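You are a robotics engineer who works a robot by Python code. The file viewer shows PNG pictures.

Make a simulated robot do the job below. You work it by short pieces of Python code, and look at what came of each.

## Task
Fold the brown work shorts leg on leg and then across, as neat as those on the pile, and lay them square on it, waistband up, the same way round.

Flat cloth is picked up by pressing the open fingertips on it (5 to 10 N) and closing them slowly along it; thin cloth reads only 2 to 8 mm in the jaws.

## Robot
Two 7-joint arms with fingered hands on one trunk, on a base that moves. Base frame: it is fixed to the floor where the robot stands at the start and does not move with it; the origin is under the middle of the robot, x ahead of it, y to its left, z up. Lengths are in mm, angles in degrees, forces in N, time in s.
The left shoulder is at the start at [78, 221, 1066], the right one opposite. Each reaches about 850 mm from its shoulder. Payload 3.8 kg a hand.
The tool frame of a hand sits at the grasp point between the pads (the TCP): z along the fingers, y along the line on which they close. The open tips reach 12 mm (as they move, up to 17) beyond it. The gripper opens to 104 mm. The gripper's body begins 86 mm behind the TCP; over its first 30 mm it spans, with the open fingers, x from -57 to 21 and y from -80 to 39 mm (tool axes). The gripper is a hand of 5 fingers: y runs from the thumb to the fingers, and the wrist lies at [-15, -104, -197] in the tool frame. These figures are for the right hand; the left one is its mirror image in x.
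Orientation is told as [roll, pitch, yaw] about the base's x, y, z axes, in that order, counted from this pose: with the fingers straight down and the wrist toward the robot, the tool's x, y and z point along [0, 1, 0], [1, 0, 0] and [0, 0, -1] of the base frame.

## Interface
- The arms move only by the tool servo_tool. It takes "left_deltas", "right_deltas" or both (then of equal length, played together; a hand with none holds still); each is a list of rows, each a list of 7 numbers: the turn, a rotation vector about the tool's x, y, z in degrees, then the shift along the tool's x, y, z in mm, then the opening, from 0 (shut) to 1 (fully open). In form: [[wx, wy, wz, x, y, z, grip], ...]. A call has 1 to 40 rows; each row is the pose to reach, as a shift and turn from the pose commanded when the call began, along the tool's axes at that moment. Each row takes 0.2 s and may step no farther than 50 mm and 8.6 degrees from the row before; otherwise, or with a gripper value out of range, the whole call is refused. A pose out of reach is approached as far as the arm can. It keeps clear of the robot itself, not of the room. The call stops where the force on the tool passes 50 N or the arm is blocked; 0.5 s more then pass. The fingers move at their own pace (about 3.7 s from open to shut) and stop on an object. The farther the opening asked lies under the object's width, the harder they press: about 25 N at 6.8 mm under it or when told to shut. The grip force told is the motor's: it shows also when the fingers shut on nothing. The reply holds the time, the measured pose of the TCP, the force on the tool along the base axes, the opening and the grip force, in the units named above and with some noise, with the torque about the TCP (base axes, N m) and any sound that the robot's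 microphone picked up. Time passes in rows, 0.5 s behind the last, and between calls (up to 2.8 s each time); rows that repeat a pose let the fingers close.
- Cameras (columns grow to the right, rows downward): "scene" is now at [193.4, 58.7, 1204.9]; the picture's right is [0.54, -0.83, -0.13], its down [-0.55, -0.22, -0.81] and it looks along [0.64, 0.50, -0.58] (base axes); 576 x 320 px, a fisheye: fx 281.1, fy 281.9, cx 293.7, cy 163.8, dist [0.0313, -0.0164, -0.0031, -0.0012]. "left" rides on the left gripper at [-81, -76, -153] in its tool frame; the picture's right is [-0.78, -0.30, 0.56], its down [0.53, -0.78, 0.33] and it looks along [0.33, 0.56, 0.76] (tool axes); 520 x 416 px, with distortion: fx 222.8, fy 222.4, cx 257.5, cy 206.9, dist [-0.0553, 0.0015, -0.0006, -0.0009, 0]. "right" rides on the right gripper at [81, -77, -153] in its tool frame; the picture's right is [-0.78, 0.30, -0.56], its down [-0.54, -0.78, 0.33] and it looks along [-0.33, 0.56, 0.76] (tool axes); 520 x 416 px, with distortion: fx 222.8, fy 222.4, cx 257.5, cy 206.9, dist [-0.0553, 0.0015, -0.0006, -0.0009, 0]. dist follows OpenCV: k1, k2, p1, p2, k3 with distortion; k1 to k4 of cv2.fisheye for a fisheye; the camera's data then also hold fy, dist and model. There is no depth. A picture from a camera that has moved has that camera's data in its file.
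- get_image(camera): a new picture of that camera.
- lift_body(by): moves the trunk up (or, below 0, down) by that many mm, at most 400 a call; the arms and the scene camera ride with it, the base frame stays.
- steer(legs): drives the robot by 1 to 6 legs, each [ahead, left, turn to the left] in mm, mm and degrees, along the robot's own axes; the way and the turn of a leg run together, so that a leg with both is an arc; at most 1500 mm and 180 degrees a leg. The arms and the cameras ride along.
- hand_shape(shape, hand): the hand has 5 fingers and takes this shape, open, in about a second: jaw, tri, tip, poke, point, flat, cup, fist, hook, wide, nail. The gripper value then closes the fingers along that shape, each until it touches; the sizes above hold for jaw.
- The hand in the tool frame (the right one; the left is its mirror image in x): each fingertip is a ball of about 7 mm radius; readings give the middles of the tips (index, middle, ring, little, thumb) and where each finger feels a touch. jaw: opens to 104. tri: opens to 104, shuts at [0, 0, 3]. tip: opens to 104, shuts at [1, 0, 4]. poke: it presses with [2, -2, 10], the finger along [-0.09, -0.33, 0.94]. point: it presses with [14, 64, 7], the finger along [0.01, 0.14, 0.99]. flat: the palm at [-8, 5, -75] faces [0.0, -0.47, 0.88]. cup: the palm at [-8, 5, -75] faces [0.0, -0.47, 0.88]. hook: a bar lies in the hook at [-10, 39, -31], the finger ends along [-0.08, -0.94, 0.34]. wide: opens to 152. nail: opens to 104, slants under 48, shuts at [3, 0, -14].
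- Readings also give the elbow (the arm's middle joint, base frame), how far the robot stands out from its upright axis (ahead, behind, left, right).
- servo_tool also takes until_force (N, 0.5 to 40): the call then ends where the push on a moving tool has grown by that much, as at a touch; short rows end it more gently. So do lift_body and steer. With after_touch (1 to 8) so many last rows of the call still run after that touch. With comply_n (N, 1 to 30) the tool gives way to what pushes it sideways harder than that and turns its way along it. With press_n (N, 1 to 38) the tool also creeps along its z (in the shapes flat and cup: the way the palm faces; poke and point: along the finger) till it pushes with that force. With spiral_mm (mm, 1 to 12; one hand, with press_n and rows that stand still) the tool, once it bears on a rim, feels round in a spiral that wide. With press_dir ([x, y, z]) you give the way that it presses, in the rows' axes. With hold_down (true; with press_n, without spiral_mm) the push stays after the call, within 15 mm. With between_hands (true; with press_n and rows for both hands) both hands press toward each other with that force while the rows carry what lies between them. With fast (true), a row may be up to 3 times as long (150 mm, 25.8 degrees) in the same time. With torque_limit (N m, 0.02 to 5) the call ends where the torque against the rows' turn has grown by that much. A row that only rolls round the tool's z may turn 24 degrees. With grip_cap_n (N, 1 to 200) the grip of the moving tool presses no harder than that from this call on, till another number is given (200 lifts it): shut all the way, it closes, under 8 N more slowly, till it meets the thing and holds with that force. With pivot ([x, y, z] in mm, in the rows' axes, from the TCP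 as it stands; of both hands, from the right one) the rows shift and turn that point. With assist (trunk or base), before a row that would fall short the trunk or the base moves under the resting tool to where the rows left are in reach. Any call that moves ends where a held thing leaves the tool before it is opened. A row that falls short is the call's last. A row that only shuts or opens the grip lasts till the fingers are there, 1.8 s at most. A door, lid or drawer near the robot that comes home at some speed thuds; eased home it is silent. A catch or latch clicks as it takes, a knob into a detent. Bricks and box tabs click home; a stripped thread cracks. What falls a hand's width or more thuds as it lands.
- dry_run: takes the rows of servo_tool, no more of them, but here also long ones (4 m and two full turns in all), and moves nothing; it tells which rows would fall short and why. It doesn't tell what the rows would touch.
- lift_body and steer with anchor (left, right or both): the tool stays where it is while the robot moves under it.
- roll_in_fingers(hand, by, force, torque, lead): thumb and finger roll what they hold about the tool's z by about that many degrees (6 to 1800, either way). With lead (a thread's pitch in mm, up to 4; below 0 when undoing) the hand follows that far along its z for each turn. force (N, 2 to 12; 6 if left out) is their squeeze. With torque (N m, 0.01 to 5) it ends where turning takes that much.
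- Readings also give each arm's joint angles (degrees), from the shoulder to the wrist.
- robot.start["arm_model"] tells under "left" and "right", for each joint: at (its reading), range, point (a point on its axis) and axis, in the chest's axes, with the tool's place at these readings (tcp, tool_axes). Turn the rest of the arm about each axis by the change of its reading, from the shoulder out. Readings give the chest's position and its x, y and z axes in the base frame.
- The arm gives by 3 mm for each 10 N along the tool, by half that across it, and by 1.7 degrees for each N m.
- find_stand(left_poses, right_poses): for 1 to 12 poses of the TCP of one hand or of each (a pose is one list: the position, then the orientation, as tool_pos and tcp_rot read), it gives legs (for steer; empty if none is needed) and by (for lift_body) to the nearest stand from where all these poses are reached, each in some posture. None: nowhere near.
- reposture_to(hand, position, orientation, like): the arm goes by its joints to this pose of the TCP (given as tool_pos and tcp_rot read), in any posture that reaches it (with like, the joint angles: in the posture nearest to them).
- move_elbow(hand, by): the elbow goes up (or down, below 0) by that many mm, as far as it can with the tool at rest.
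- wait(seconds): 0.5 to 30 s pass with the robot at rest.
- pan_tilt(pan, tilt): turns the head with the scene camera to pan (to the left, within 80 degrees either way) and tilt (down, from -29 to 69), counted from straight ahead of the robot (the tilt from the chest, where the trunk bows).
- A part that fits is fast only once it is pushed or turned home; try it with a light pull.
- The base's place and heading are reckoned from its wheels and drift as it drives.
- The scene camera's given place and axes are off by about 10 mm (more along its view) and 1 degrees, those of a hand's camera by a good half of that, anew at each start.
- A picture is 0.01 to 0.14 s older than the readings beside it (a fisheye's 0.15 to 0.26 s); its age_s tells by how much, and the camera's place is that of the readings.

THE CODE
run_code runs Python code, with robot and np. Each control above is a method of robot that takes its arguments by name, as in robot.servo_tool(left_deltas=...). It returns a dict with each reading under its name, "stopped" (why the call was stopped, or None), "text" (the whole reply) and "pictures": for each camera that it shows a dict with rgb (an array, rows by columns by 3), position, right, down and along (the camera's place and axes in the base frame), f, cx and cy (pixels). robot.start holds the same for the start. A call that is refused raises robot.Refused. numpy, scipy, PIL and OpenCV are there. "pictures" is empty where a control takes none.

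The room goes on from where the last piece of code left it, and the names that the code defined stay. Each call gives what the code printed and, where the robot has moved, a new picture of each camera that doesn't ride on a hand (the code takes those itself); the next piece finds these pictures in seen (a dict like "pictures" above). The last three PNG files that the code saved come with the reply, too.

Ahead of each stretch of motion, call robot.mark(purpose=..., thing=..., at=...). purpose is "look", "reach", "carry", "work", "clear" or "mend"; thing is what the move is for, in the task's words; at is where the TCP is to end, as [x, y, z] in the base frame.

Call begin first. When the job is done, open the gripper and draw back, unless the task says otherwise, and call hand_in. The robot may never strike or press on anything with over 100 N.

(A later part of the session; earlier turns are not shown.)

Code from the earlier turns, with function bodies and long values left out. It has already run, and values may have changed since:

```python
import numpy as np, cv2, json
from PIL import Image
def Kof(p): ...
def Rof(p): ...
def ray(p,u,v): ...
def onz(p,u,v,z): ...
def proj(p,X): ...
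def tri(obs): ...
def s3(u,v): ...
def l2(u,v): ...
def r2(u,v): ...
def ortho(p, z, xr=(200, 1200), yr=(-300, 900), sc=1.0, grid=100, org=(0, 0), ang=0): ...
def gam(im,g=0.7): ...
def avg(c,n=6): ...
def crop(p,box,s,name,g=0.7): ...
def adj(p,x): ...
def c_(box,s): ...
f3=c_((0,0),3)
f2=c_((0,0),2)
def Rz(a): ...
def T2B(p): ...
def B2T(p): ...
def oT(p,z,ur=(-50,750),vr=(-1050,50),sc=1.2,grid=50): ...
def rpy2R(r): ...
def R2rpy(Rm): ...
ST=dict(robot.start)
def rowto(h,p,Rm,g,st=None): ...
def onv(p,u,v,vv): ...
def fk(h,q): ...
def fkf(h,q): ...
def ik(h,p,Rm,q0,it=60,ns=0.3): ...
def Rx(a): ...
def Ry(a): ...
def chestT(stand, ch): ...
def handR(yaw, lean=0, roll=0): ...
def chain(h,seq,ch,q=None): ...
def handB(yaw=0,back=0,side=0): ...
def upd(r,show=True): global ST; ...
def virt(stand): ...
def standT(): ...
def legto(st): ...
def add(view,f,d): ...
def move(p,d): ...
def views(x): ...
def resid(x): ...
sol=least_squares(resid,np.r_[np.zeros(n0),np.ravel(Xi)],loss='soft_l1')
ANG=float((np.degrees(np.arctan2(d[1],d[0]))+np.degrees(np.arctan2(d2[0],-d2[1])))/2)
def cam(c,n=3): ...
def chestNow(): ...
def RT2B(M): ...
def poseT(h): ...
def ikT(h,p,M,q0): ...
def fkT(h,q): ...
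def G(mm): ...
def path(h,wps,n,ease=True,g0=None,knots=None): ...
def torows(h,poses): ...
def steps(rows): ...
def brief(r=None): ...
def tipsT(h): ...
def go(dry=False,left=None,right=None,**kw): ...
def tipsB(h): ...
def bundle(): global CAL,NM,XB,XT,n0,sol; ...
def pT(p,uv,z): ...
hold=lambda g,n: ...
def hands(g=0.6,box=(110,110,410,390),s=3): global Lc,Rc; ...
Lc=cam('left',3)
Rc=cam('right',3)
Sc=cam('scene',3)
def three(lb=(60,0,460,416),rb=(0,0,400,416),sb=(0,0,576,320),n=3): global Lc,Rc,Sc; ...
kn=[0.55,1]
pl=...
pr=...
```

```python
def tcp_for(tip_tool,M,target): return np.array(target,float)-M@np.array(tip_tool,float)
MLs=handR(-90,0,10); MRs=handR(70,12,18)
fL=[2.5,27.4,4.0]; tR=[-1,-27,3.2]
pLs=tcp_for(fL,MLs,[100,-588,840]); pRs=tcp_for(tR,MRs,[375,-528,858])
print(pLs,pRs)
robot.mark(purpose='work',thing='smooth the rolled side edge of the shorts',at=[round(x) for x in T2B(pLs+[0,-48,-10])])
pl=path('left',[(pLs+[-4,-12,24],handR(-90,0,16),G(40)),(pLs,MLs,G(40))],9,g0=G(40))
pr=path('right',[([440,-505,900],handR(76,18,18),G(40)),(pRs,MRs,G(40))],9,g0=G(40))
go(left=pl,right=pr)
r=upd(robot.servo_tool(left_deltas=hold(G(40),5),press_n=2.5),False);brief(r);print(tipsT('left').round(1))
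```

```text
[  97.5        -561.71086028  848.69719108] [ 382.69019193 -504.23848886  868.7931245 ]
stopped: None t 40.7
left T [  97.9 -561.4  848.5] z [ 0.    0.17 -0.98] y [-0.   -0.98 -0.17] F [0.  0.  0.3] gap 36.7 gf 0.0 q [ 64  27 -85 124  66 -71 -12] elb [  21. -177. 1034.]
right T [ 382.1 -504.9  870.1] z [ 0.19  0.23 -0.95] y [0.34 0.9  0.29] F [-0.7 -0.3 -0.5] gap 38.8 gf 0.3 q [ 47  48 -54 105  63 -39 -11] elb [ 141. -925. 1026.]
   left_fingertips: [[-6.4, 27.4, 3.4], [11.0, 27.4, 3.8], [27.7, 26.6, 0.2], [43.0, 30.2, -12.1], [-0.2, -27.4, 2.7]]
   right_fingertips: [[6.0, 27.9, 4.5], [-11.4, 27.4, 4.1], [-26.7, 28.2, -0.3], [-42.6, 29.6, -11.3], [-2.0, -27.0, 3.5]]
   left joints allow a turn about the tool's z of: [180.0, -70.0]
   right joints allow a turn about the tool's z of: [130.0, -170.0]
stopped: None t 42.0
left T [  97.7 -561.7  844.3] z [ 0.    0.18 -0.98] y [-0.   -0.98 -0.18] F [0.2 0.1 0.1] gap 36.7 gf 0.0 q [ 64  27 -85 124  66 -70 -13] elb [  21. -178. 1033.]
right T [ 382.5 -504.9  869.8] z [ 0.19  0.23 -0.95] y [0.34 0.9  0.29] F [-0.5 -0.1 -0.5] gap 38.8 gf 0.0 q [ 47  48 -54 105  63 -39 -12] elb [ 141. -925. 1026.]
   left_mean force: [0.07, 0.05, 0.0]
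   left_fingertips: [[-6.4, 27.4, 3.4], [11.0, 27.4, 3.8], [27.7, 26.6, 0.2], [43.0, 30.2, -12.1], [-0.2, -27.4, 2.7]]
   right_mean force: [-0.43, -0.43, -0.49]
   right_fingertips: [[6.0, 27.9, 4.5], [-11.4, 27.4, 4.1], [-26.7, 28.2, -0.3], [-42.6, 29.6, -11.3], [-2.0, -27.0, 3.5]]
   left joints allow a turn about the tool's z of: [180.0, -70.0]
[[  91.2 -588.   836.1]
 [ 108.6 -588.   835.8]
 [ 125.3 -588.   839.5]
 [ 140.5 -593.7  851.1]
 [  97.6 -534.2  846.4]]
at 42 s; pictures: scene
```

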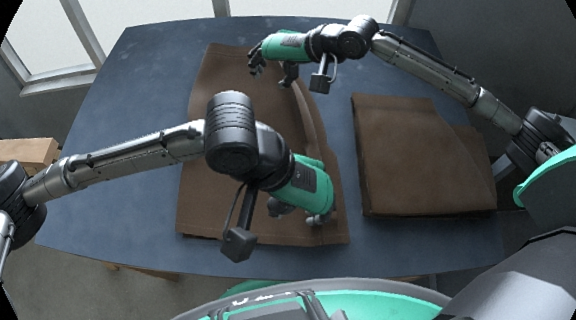

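```python
p,M=poseT('left')
pl=[(p+[0,0,-z],M,G(40)) for z in (3,5,6.5,8,9,10)]
go(left=pl,until_force=1.5);print(tipsT('left').round(1))
p,M=poseT('left')
pl=[(p+[0,-s,0],M,G(40)) for s in (3,8,15,22,29,36,42,45)]
go(left=pl,press_n=2);print(tipsT('left').round(1))
three()
```

```text
stopped: stopped in row 5 (left hand): the force on the tool changed by as much as was asked; the commanded pose now lies on the row's line, as far along as the tool got t 43.4
left T [  97.8 -561.   839.4] z [ 0.    0.17 -0.98] y [-0.   -0.98 -0.17] F [0.1 0.2 1. ] gap 37.8 gf 0.0 q [ 64  28 -86 124  65 -70 -13] elb [  19. -178. 1031.]
right T [ 382.6 -504.9  869.7] z [ 0.19  0.23 -0.95] y [0.34 0.9  0.29] F [-0.6 -0.2 -0.4] gap 38.8 gf 0.0 q [ 47  48 -54 105  63 -39 -12] elb [ 141. -925. 1026.]
   left_fingertips: [[-6.4, 27.4, 3.4], [10.3, 26.7, 4.1], [27.7, 26.6, 0.2], [43.0, 30.2, -12.1], [-0.2, -27.4, 2.7]]
   right_fingertips: [[6.0, 27.9, 4.5], [-11.4, 27.4, 4.1], [-26.7, 28.2, -0.3], [-42.6, 29.6, -11.3], [-2.0, -27.0, 3.5]]
   left joints allow a turn about the tool's z of: [180.0, -70.0]
   stopped in row 5 (left hand): the force on the tool changed by as much as was asked; the commanded pose now lies on the row's line, as far along as the tool got
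[[  91.3 -587.4  831.3]
 [ 108.  -586.7  830.8]
 [ 125.4 -587.3  834.7]
 [ 140.6 -593.   846.2]
 [  97.6 -533.6  841.5]]
stopped: None t 45.6
left T [  97.8 -605.6  837.1] z [ 0.01  0.17 -0.99] y [-0.   -0.99 -0.17] F [0.4 3.1 6.5] gap 37.4 gf 0.0 q [ 63  19 -87 119  62 -71  -9] elb [  39. -216. 1021.]
right T [ 382.2 -504.5  869.9] z [ 0.19  0.23 -0.95] y [0.34 0.9  0.29] F [-0.7 -0.3 -0.5] gap 38.8 gf 0.0 q [ 47  48 -54 105  63 -39 -12] elb [ 141. -925. 1026.]
   left_fingertips: [[-6.1, 25.7, 3.7], [11.4, 26.7, 4.3], [27.7, 26.6, 0.2], [43.0, 30.2, -12.1], [-0.2, -27.4, 2.7]]
   right_fingertips: [[6.0, 27.9, 4.5], [-11.4, 27.4, 4.1], [-26.7, 28.2, -0.3], [-42.6, 29.6, -11.3], [-2.0, -27.0, 3.5]]
   left joints allow a turn about the tool's z of: [140.0, -60.0]
[[  91.7 -630.3  829. ]
 [ 109.2 -631.2  828.4]
 [ 125.5 -631.9  832.5]
 [ 140.7 -637.6  844.1]
 [  97.7 -578.2  839.1]]
at 46 s; pictures: scene, a.png, b.png, c.png
```

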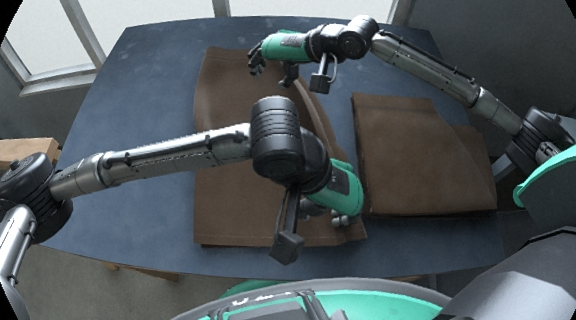

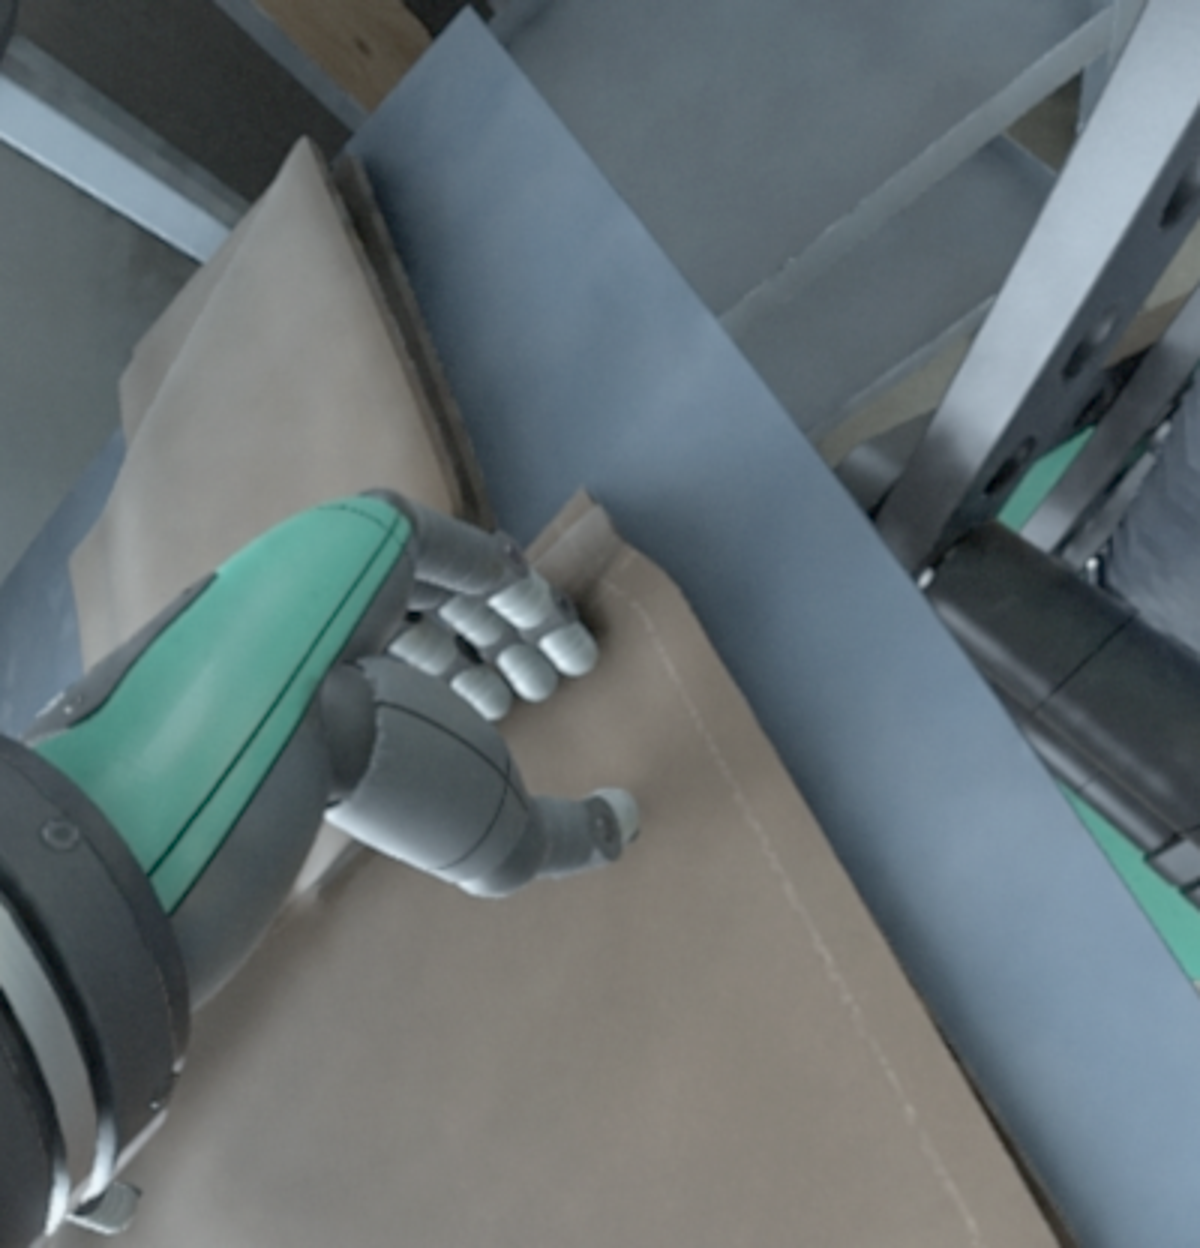

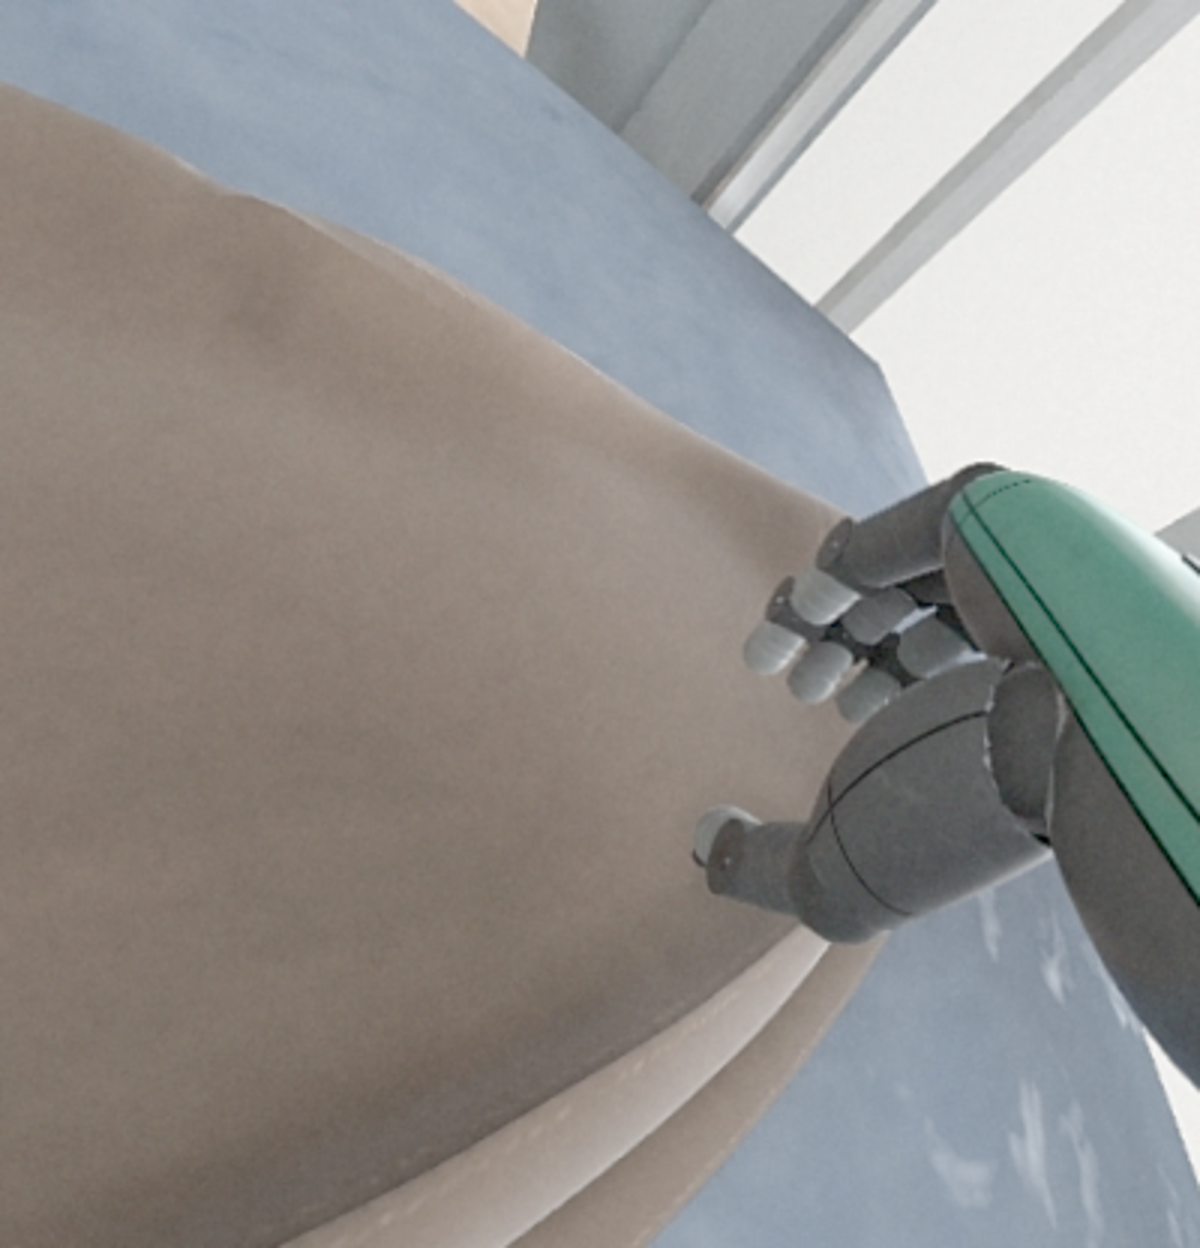

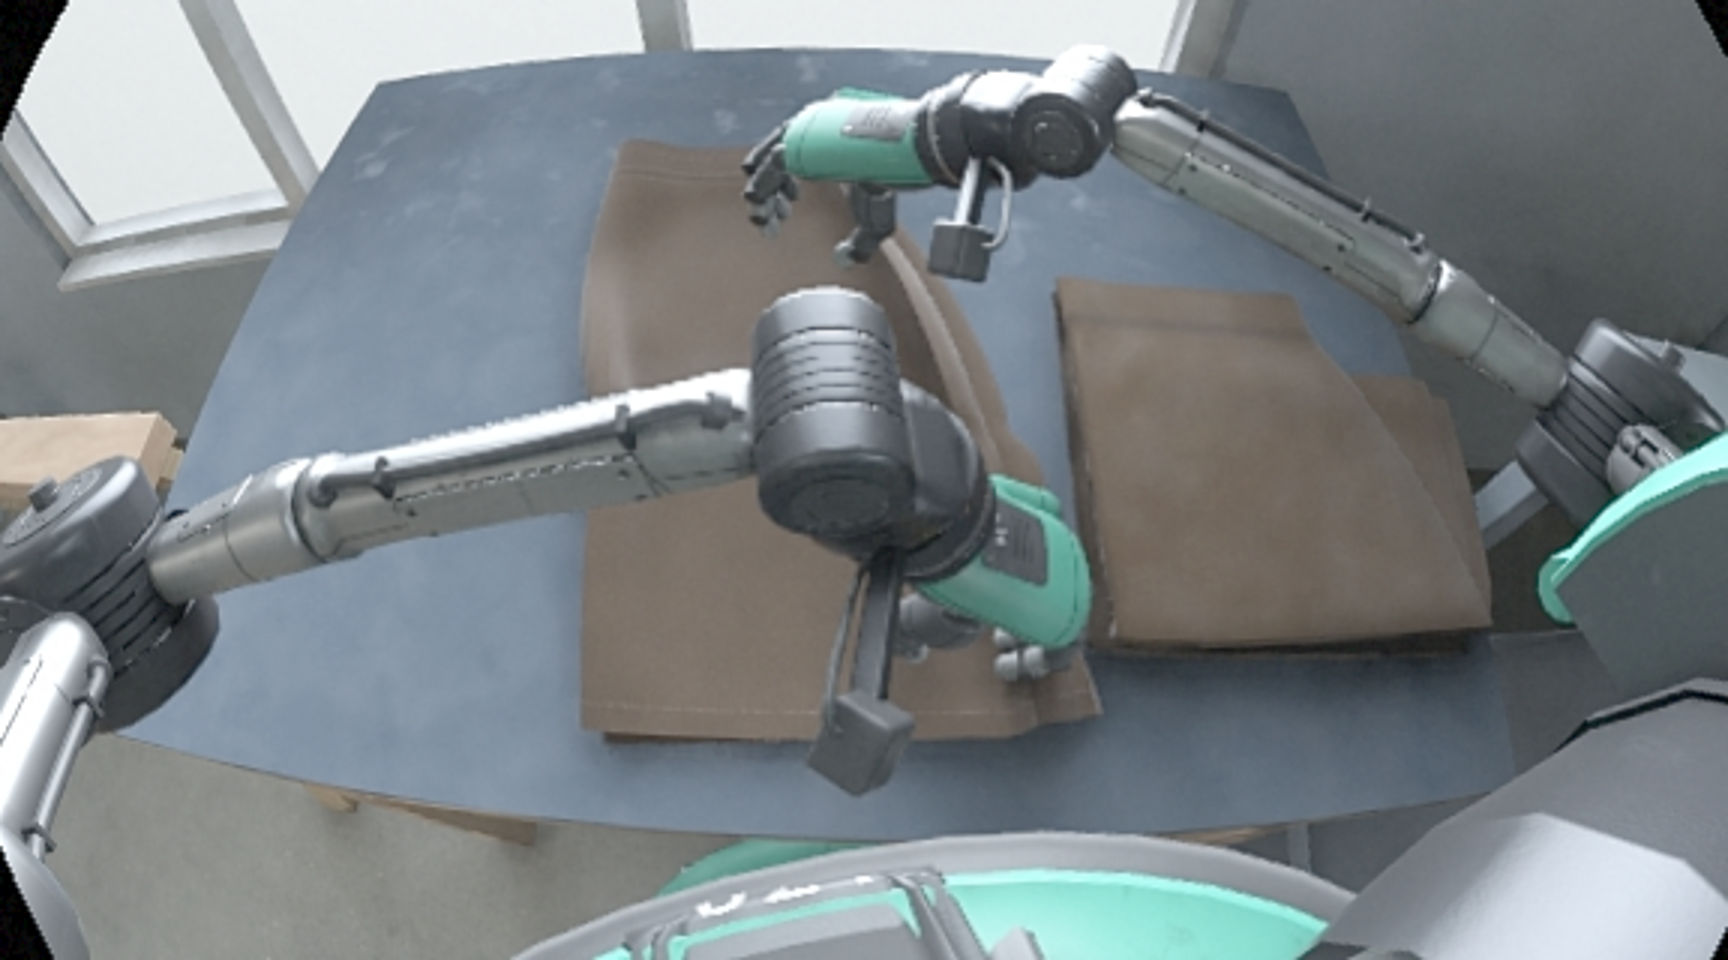

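```python
Image.fromarray(gam(oT(Sc,828,ur=(0,620),vr=(-760,-260),sc=2))).save('a.png')
Image.fromarray(gam(oT(Rc,845,ur=(100,560),vr=(-700,-300),sc=2),0.55)).save('b.png')
crop(Lc,(160,120,330,330),6,'c.png',0.55)
print(tipsT('right').round(1),ST['left_ft_torque'])
```

```text
[[ 386.9 -476.2  873.1]
 [ 402.7 -483.3  874.9]
 [ 416.3 -489.3  880.7]
 [ 429.3 -496.6  893.1]
 [ 375.7 -528.7  859. ]] [-0.16, -0.09, 0.01]
at 46 s; pictures: a.png, b.png, c.png
```

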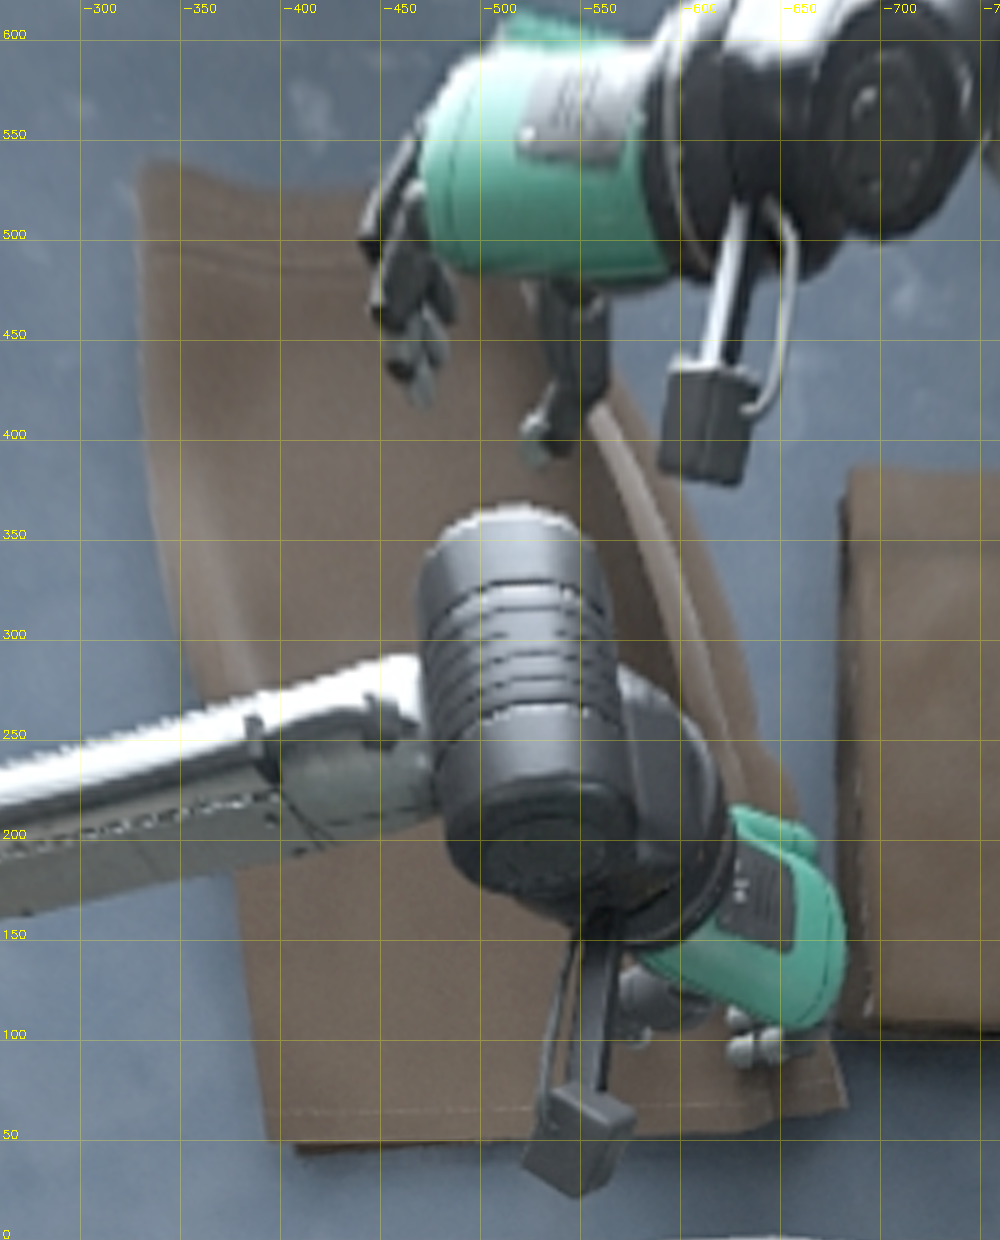

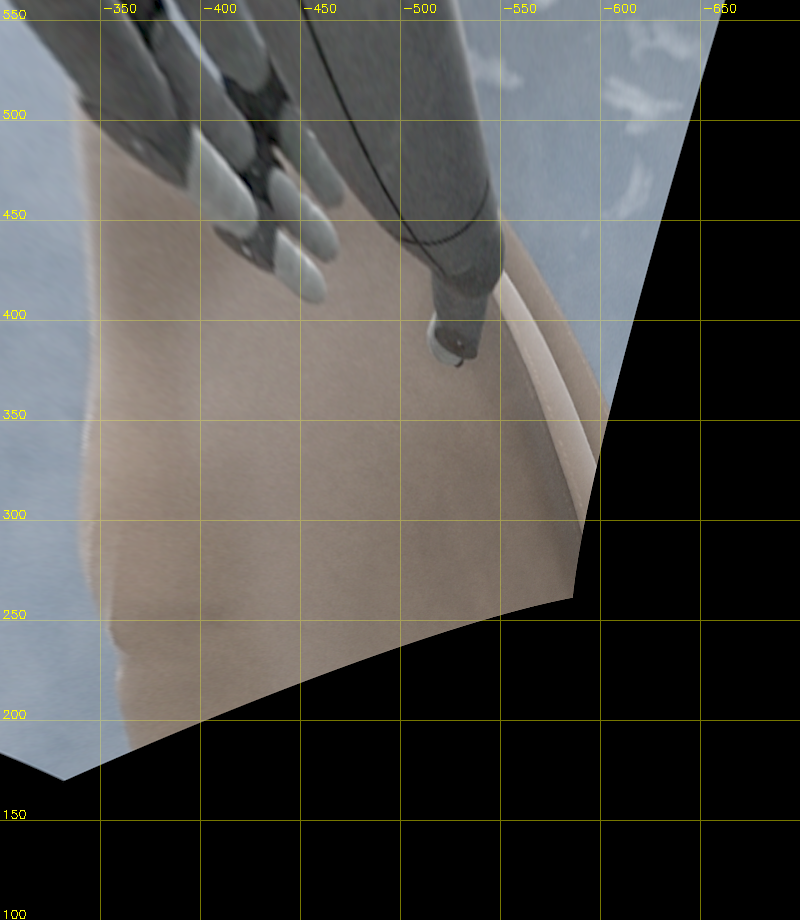

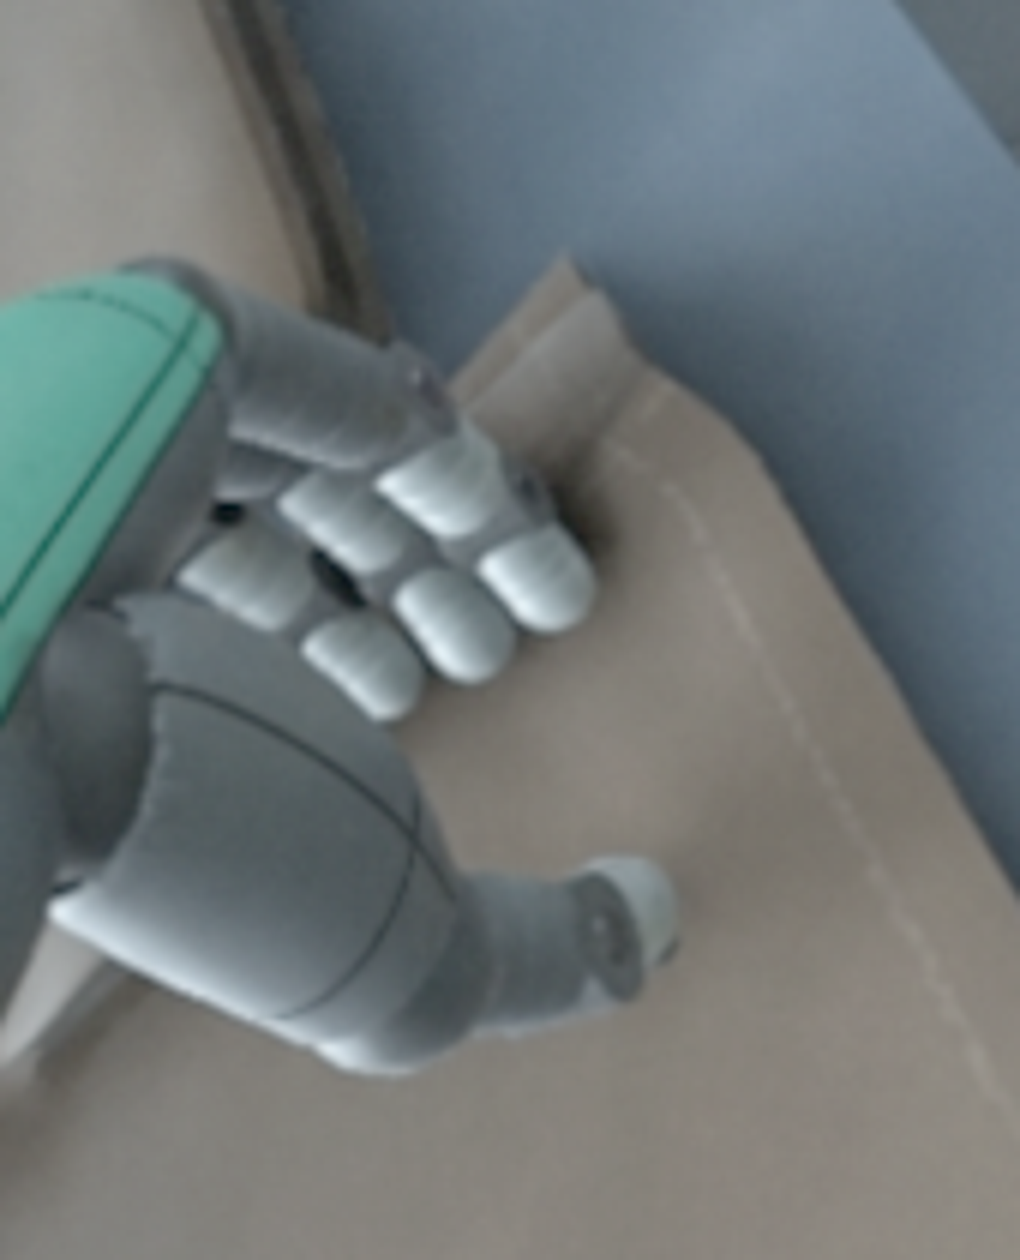

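```python
w=[tcp_for(tR,MRs,t) for t in ([342,-548,849],[350,-575,843],[357,-599,840])]
robot.mark(purpose='work',thing='smooth the rolled side edge of the shorts',at=[round(x) for x in T2B(w[-1])])
pr=path('right',[(x,MRs,G(40)) for x in w],11,g0=G(40))
go(right=pr);print(tipsT('right').round(1))
three(rb=(0,100,400,416))
```

```text
stopped: stopped in row 11 (right hand): the arm was blocked (forearm on something outside); the commanded pose is now the measured one t 49.1
left T [  97.6 -606.1  838.4] z [ 0.    0.17 -0.99] y [-0.   -0.99 -0.17] F [-0.1  0.5  1.1] gap 38.3 gf 0.0 q [ 63  18 -87 119  63 -71  -9] elb [  39. -216. 1021.]
right T [ 360.7 -543.3  858.8] z [ 0.2   0.25 -0.95] y [0.34 0.89 0.3 ] F [-0.7 -0.5 -0.8] gap 39.8 gf 0.1 q [ 41  57 -52 111  66 -34 -12] elb [ 116. -962. 1040.]
   left_fingertips: [[-6.1, 25.7, 3.7], [11.1, 25.3, 3.0], [27.7, 26.6, 0.2], [43.0, 30.2, -12.1], [0.6, -28.4, 3.6]]
   right_fingertips: [[6.0, 27.9, 4.5], [-11.4, 27.4, 4.1], [-26.7, 28.2, -0.3], [-42.6, 29.6, -11.3], [-0.5, -28.4, 3.3]]
   right joints allow a turn about the tool's z of: [120.0, -180.0]
   the right forearm leant on something, up to 45 N
   hardest press of base, trunk or arm so far: 40 N
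   stops so far: 1
   stopped in row 11 (right hand): the arm was blocked (forearm on something outside); the commanded pose is now the measured one
[[ 365.6 -515.1  862.4]
 [ 381.3 -522.3  864.2]
 [ 394.8 -528.5  870. ]
 [ 407.7 -536.1  882.3]
 [ 352.  -568.   847.2]]
at 49 s; hardest press of base, trunk or arm so far: 40 N; pictures: scene, a.png, b.png, c.png
```

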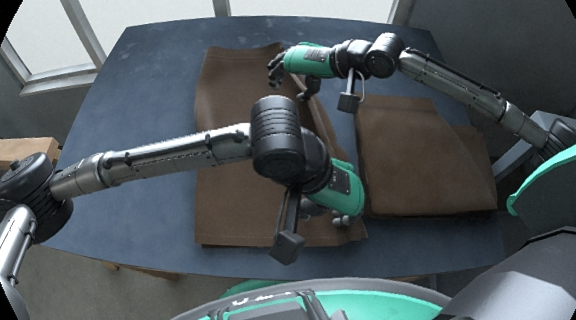

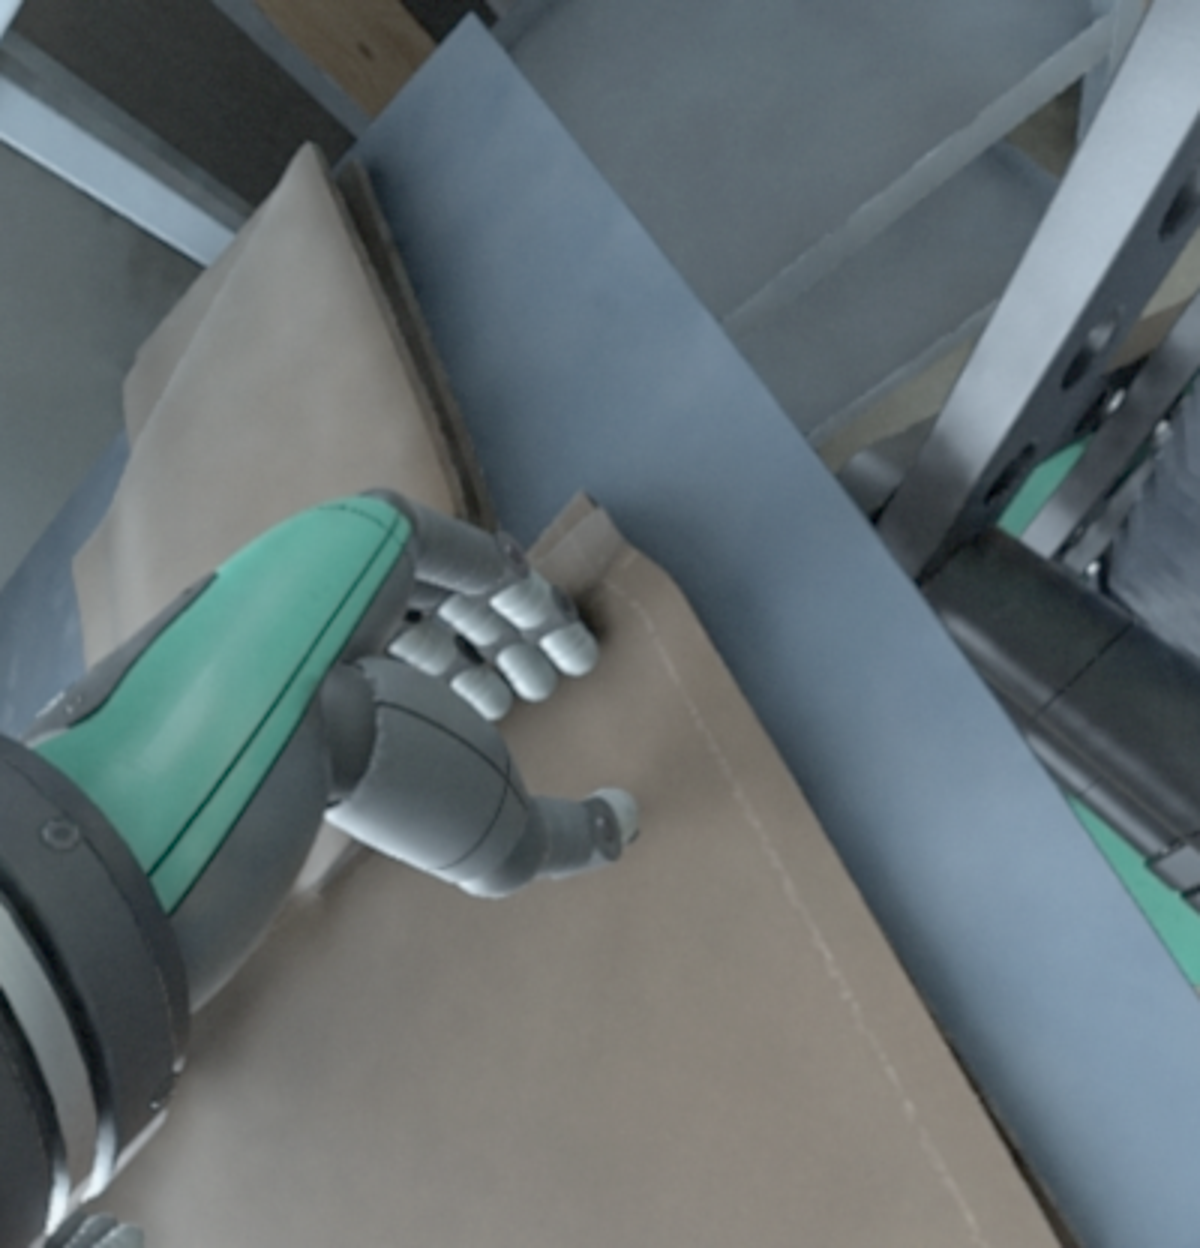

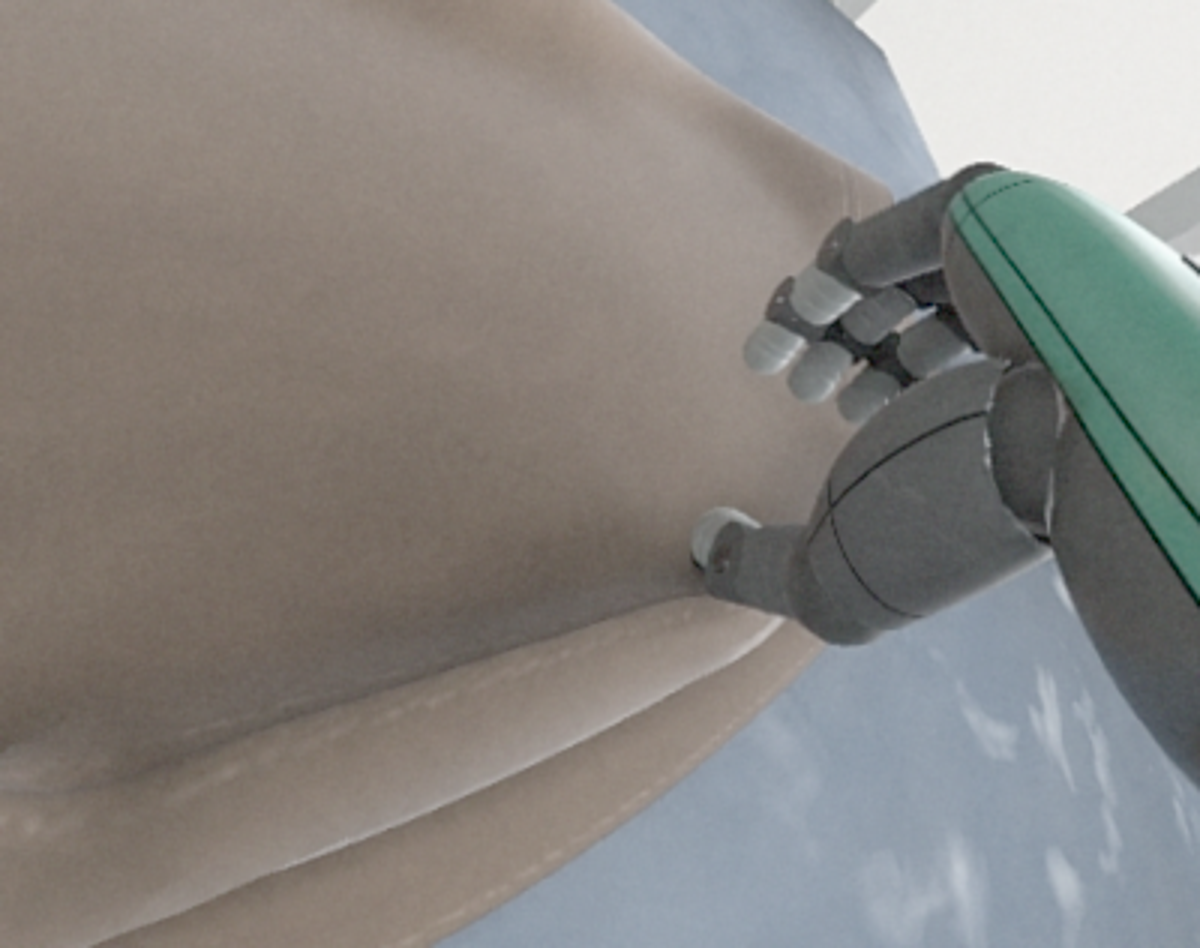

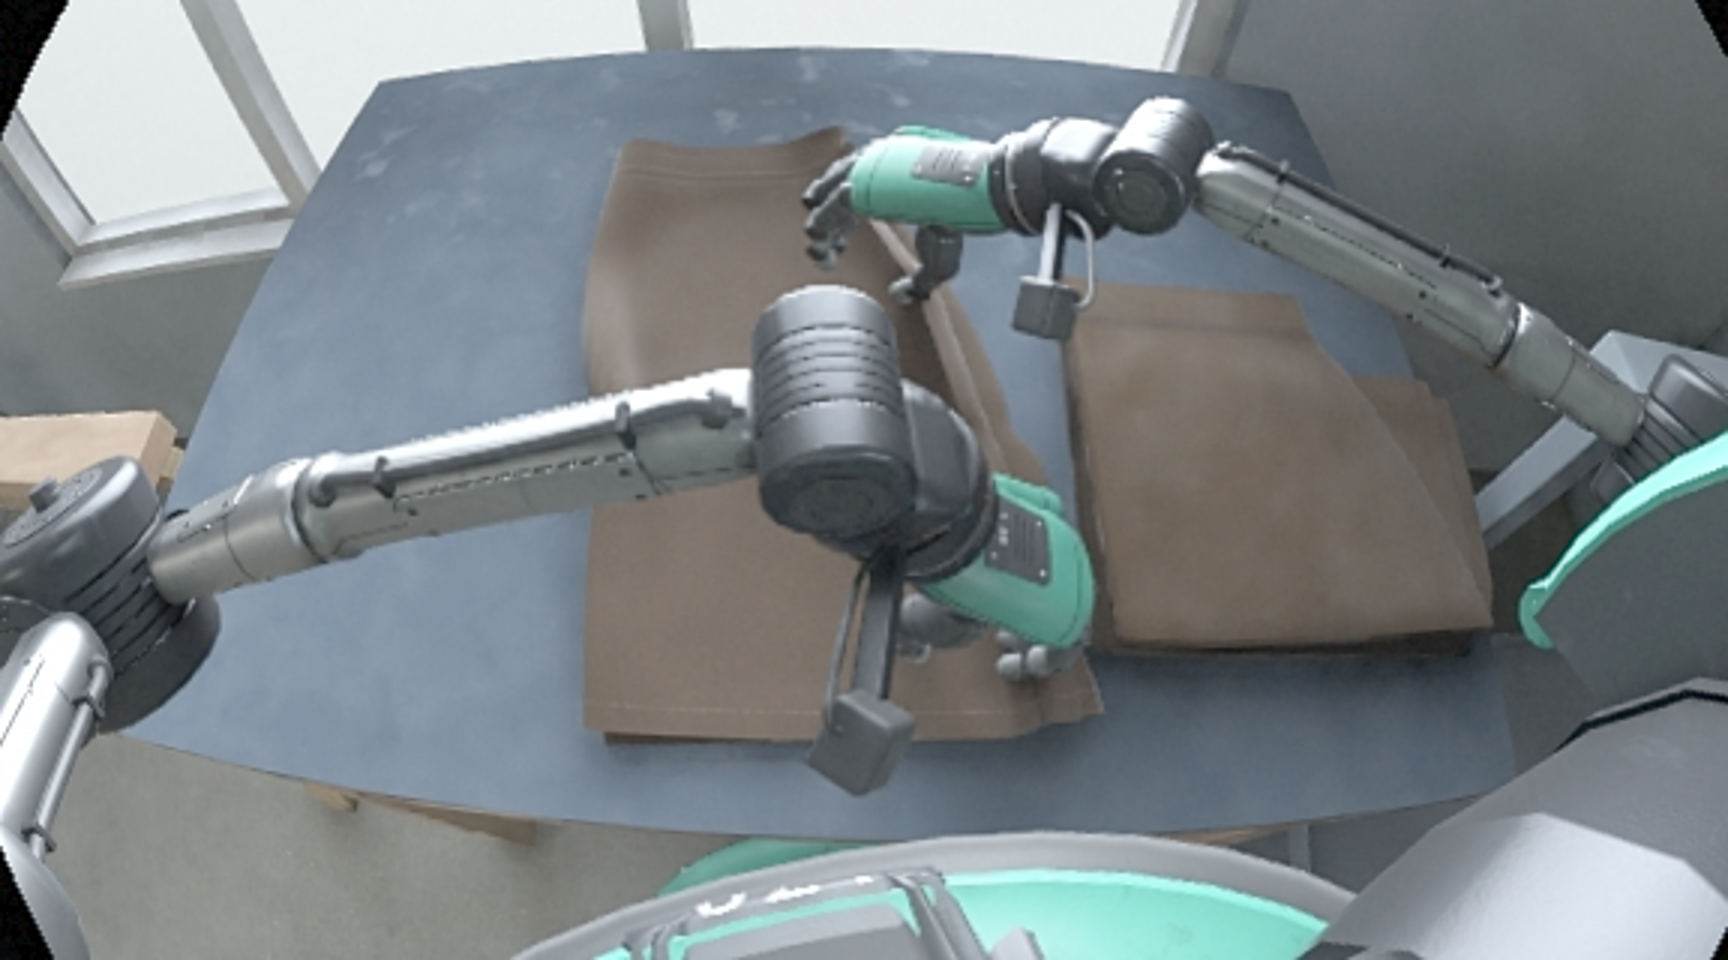

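```python
vs=views(sol.x)
X,res=tri([(vs['s0'],*f3(1703,309)),(Sc,*f3(1609,330))]);print('bench corner',B2T(X).round(),res)
zb=X[2]
print([B2T(onz(vs['s1'],*f3(*uv),zb)).round() for uv in [(1100,0),(1400,210),(1660,455)]])
print([B2T(onz(vs['r1'],*f2(*uv),zb)).round() for uv in [(695,570),(720,700),(740,830)]])
def swivel(h,p,M,q0,n=40,step=4):
    c,C=chestNow(); out=[]
    for sg in(1,-1):
        q=np.array(q0,float);prev=None;lst=[]
        for i in range(n):
            q,e,er,pts=ik(h,C.T@(T2B(p)-c),C.T@RT2B(M),q,it=6,ns=0)
            if e>1 or er>.5: break
            lst.append((q.copy(),B2T(C@pts[3]+c)))
            pp,RR,pts,axs=fkf(h,q);J=np.vstack([np.cross(axs,pp-pts).T/300,axs.T]);v=np.linalg.svd(J)[2][-1]
            v=v*(sg*np.sign(v[0]) if prev is None else np.sign(v@prev));prev=v;q=q+step*v
        out=lst[::-1]+out if sg==-1 else out+lst
    return out
p,M=poseT('right')
for q,e in swivel('right',p,M,ST['right_joint angles'])[::5]: print(q.round(),e.round())
print(standT())
```

```text
bench corner [  247. -1014.   993.] [np.float64(0.3302272258674405), np.float64(0.33022722586743375)]
[array([ -44., -991.,  993.]), array([ -297., -1000.,   993.]), array([ -517., -1018.,   993.])]
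[array([  -85., -1017.,   993.]), array([ -241., -1031.,   993.]), array([ -380., -1038.,   993.])]
[ 17. -22.  17. 111.  25. -91. -68.] [ -10. -651.  912.]
[ 15. -15.  13. 111.  30. -88. -63.] [  -8. -682.  900.]
[ 13.  -3.   5. 111.  38. -81. -53.] [   0. -740.  890.]
[ 13.  10.  -2. 111.  46. -74. -45.] [  15. -799.  893.]
[ 14.  22. -10. 111.  52. -65. -37.] [  34. -853.  910.]
[ 18.  34. -19. 111.  57. -56. -29.] [  57. -899.  939.]
[ 24.  45. -30. 111.  61. -47. -22.] [  81. -933.  976.]
[ 33.  53. -42. 111.  64. -39. -16.] [ 102. -953. 1013.]
[ 41.  57. -53. 111.  66. -34. -12.] [ 116. -962. 1040.]
[ 53.  61. -66. 111.  66. -28.  -7.] [ 130. -967. 1069.]
[ 65.  62. -81. 111.  66. -23.  -2.] [ 142. -968. 1095.]
[ 77.  63. -95. 111.  64. -19.   4.] [ 152. -966. 1120.]
[  88.   62. -108.  111.   61.  -14.   12.] [ 162. -961. 1143.]
[  97.   60. -119.  111.   53.  -10.   23.] [ 170. -954. 1164.]
[ 103.   58. -126.  111.   42.   -8.   37.] [ 175. -947. 1180.]
[ 107.   56. -130.  111.   29.   -7.   52.] [ 179. -942. 1190.]
[-157.44283099 -569.1959207    15.35313368]
at 49 s; hardest press of base, trunk or arm so far: 40 N; pictures: none, as the robot has not moved
```

```python
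def benchd(p):
    lo=np.array([-540,-1700,0.]);hi=np.array([247,-1005,993.]); return np.linalg.norm(np.maximum(0,np.maximum(lo-p,p-hi)))
def simelbow(h,poses,q=None,stand=None,verbose=True):
    q=np.array(ST[h+'_joint angles'] if q is None else q,float);c,C=chestNow();cT=B2T(c);CT=Rz(-ANG)@C
    if stand is not None:
        s0=standT();D=Rz(stand[2]-s0[2]);cT=np.r_[stand[:2],0]+D@(cT-np.r_[s0[:2],0]);CT=D@CT
    out=[]
    for p,M,g in poses:
        q,e,er,pts=ik(h,CT.T@(np.array(p)-cT),CT.T@M,q,it=14,ns=0); W=np.array([CT@x+cT for x in pts])
        out.append((q.copy(),e,er,W[3],W[5],benchd(W[3]),benchd(W[5])))
    if verbose:
        for o in out[::max(1,len(out)//5)]+[out[-1]]: print(' ',h,o[0].round().astype(int),'err',round(o[1],1),round(o[2],1),'elb',o[3].round(),'wr',o[4].round(),'bench',round(o[5]),round(o[6]))
        print('  min bench elbow/wrist',round(min(o[5] for o in out)),round(min(o[6] for o in out)),'max err',round(max(o[1] for o in out),1))
    return out
robot.mark(purpose='mend',thing='right elbow clear of the bench',at=[round(x) for x in ST['right_tool_pos']])
r=upd(robot.move_elbow(hand='right',by=80),False);brief(r)
MR2=handR(65,8,8)
pr=path('right',[(tcp_for(tR,handR(68,10,13),[355,-584,843]),handR(68,10,13),G(40)),(tcp_for(tR,MR2,[359,-599,840]),MR2,G(40))],7,g0=G(40))
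o=simelbow('right',pr)
```

```text
stopped: stopped (right hand): the arm was blocked; the commanded pose is now the measured one t 50.0
left T [  97.8 -605.6  838.3] z [ 0.    0.17 -0.99] y [-0.   -0.99 -0.17] F [-0.3  0.9  1.3] gap 38.8 gf 0.0 q [ 63  18 -87 119  63 -71  -9] elb [  38. -216. 1020.]
right T [ 361.  -540.9  858.8] z [ 0.19  0.24 -0.95] y [0.34 0.89 0.3 ] F [-0.6 -0.5 -0.6] gap 39.8 gf 0.0 q [ 44  58 -57 111  66 -32 -11] elb [ 122. -963. 1048.]
   left_fingertips: [[-5.9, 26.5, 3.8], [11.1, 27.4, 4.1], [27.7, 26.6, 0.2], [43.0, 30.2, -12.1], [0.6, -28.4, 3.6]]
   right_fingertips: [[6.0, 27.9, 4.5], [-11.4, 27.4, 4.1], [-26.7, 28.2, -0.3], [-42.6, 29.6, -11.3], [-0.5, -28.4, 3.3]]
   right hand out of reach, approached as far as the arm can: row 1
   the right forearm leant on something, up to 21 N
   hardest press of base, trunk or arm so far: 40 N
   stops so far: 2
   stopped (right hand): the arm was blocked; the commanded pose is now the measured one
  right [ 45  58 -57 111  66 -33 -10] err 0.0 0.0 elb [ 122. -963. 1049.] wr [ 302. -689. 1018.] bench 70 322
  right [ 45  59 -57 111  65 -35 -10] err 0.0 0.0 elb [ 122. -964. 1051.] wr [ 303. -690. 1019.] bench 71 321
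  right [ 46  59 -57 111  65 -37  -9] err 0.0 0.0 elb [ 123. -964. 1052.] wr [ 305. -691. 1022.] bench 72 321
  right [ 46  59 -57 111  65 -39  -8] err 0.0 0.0 elb [ 124. -964. 1053.] wr [ 307. -691. 1024.] bench 73 321
  right [ 47  59 -57 110  64 -41  -7] err 0.0 0.0 elb [ 126. -963. 1054.] wr [ 310. -691. 1026.] bench 74 322
  right [ 47  58 -57 110  64 -42  -6] err 0.0 0.0 elb [ 127. -962. 1055.] wr [ 312. -691. 1028.] bench 75 323
  right [ 48  58 -57 110  64 -43  -6] err 0.0 0.0 elb [ 128. -961. 1055.] wr [ 313. -691. 1029.] bench 76 323
  right [ 48  58 -57 110  64 -43  -6] err 0.0 0.0 elb [ 128. -961. 1055.] wr [ 313. -691. 1029.] bench 76 323
  min bench elbow/wrist 70 321 max err 0.0
at 50 s; hardest press of base, trunk or arm so far: 40 N; pictures: scene
```

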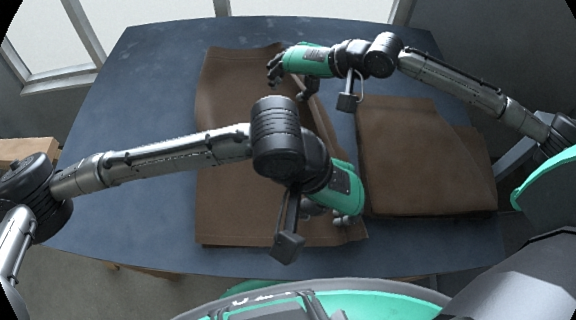

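```python
pr=path('right',[([395,-505,880],handR(68,12,12),G(40)),([500,-480,905],handR(62,12,6),G(40))],10,g0=G(40))
o=simelbow('right',pr)
print([x[3].round().tolist() for x in o[:4]])
ML2=handR(-74,0,10)
a=tcp_for(fL,ML2,[272,-578,852]);print(a)
p,M=poseT('left')
pl=path('left',[(p+[2,3,24],M,G(40)),([190,-570,872],handR(-82,0,10),G(40)),(a,ML2,G(40))],10,g0=G(40),knots=[0.25,0.62,1])
o=simelbow('left',pl)
go(True,left=pl,right=pr)
```

```text
right [ 46  56 -57 110  63 -35  -9] err 0.0 0.0 elb [ 129. -953. 1044.] wr [ 306. -676. 1024.] bench 73 336
  right [ 52  49 -57 106  60 -44  -5] err 0.0 0.0 elb [ 152. -922. 1039.] wr [ 323. -641. 1046.] bench 95 375
  right [ 57  43 -58  98  59 -50  -5] err 0.0 0.0 elb [ 173. -890. 1041.] wr [ 352. -615. 1065.] bench 124 411
  right [ 62  36 -59  89  59 -53  -7] err 0.0 0.0 elb [ 191. -858. 1049.] wr [ 386. -594. 1080.] bench 157 442
  right [ 66  31 -59  79  61 -54 -11] err 0.0 0.0 elb [ 204. -832. 1058.] wr [ 417. -583. 1089.] bench 185 465
  right [ 68  30 -59  75  61 -54 -12] err 0.0 0.0 elb [ 207. -823. 1062.] wr [ 428. -580. 1092.] bench 195 472
  min bench elbow/wrist 73 336 max err 0.0
[[129.0, -953.0, 1044.0], [139.0, -939.0, 1041.0], [152.0, -922.0, 1039.0], [163.0, -906.0, 1040.0]]
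[ 262.04438221 -553.43478882  860.39321596]
  left [ 64  18 -86 119  63 -71  -9] err 0.0 0.0 elb [  41. -215. 1023.] wr [ 112. -535. 1058.] bench 790 474
  left [ 65  19 -85 120  66 -73  -8] err 0.0 0.0 elb [  44. -213. 1031.] wr [ 114. -532. 1074.] bench 793 480
  left [ 68  20 -81 114  69 -72 -11] err 0.0 0.0 elb [  47. -204. 1043.] wr [ 161. -511. 1083.] bench 802 503
  left [ 69  19 -79 105  70 -71 -15] err 0.0 0.0 elb [  52. -207. 1050.] wr [ 212. -493. 1083.] bench 800 519
  left [ 69  18 -78  98  70 -70 -16] err 0.0 0.0 elb [  57. -214. 1051.] wr [ 240. -486. 1076.] bench 794 526
  left [ 69  17 -78  96  69 -69 -16] err 0.0 0.0 elb [  58. -217. 1051.] wr [ 248. -485. 1073.] bench 791 526
  min bench elbow/wrist 790 474 max err 0.0
{'left_deltas': (np.float64(41.0), np.float64(2.8)), 'right_deltas': (np.float64(20.3), np.float64(2.2))}
every row is in reach
left fingertips at the last pose, as now bent (base frame): [[735.0, 191.0, 852.0], [748.0, 202.0, 853.0], [761.0, 212.0, 857.0], [776.0, 217.0, 869.0], [705.0, 237.0, 862.0]]
right fingertips at the last pose, as now bent (base frame): [[911.0, 403.0, 903.0], [928.0, 401.0, 906.0], [943.0, 400.0, 912.0], [957.0, 398.0, 927.0], [912.0, 347.0, 900.0]]
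at 50 s; hardest press of base, trunk or arm so far: 40 N; pictures: scene
```

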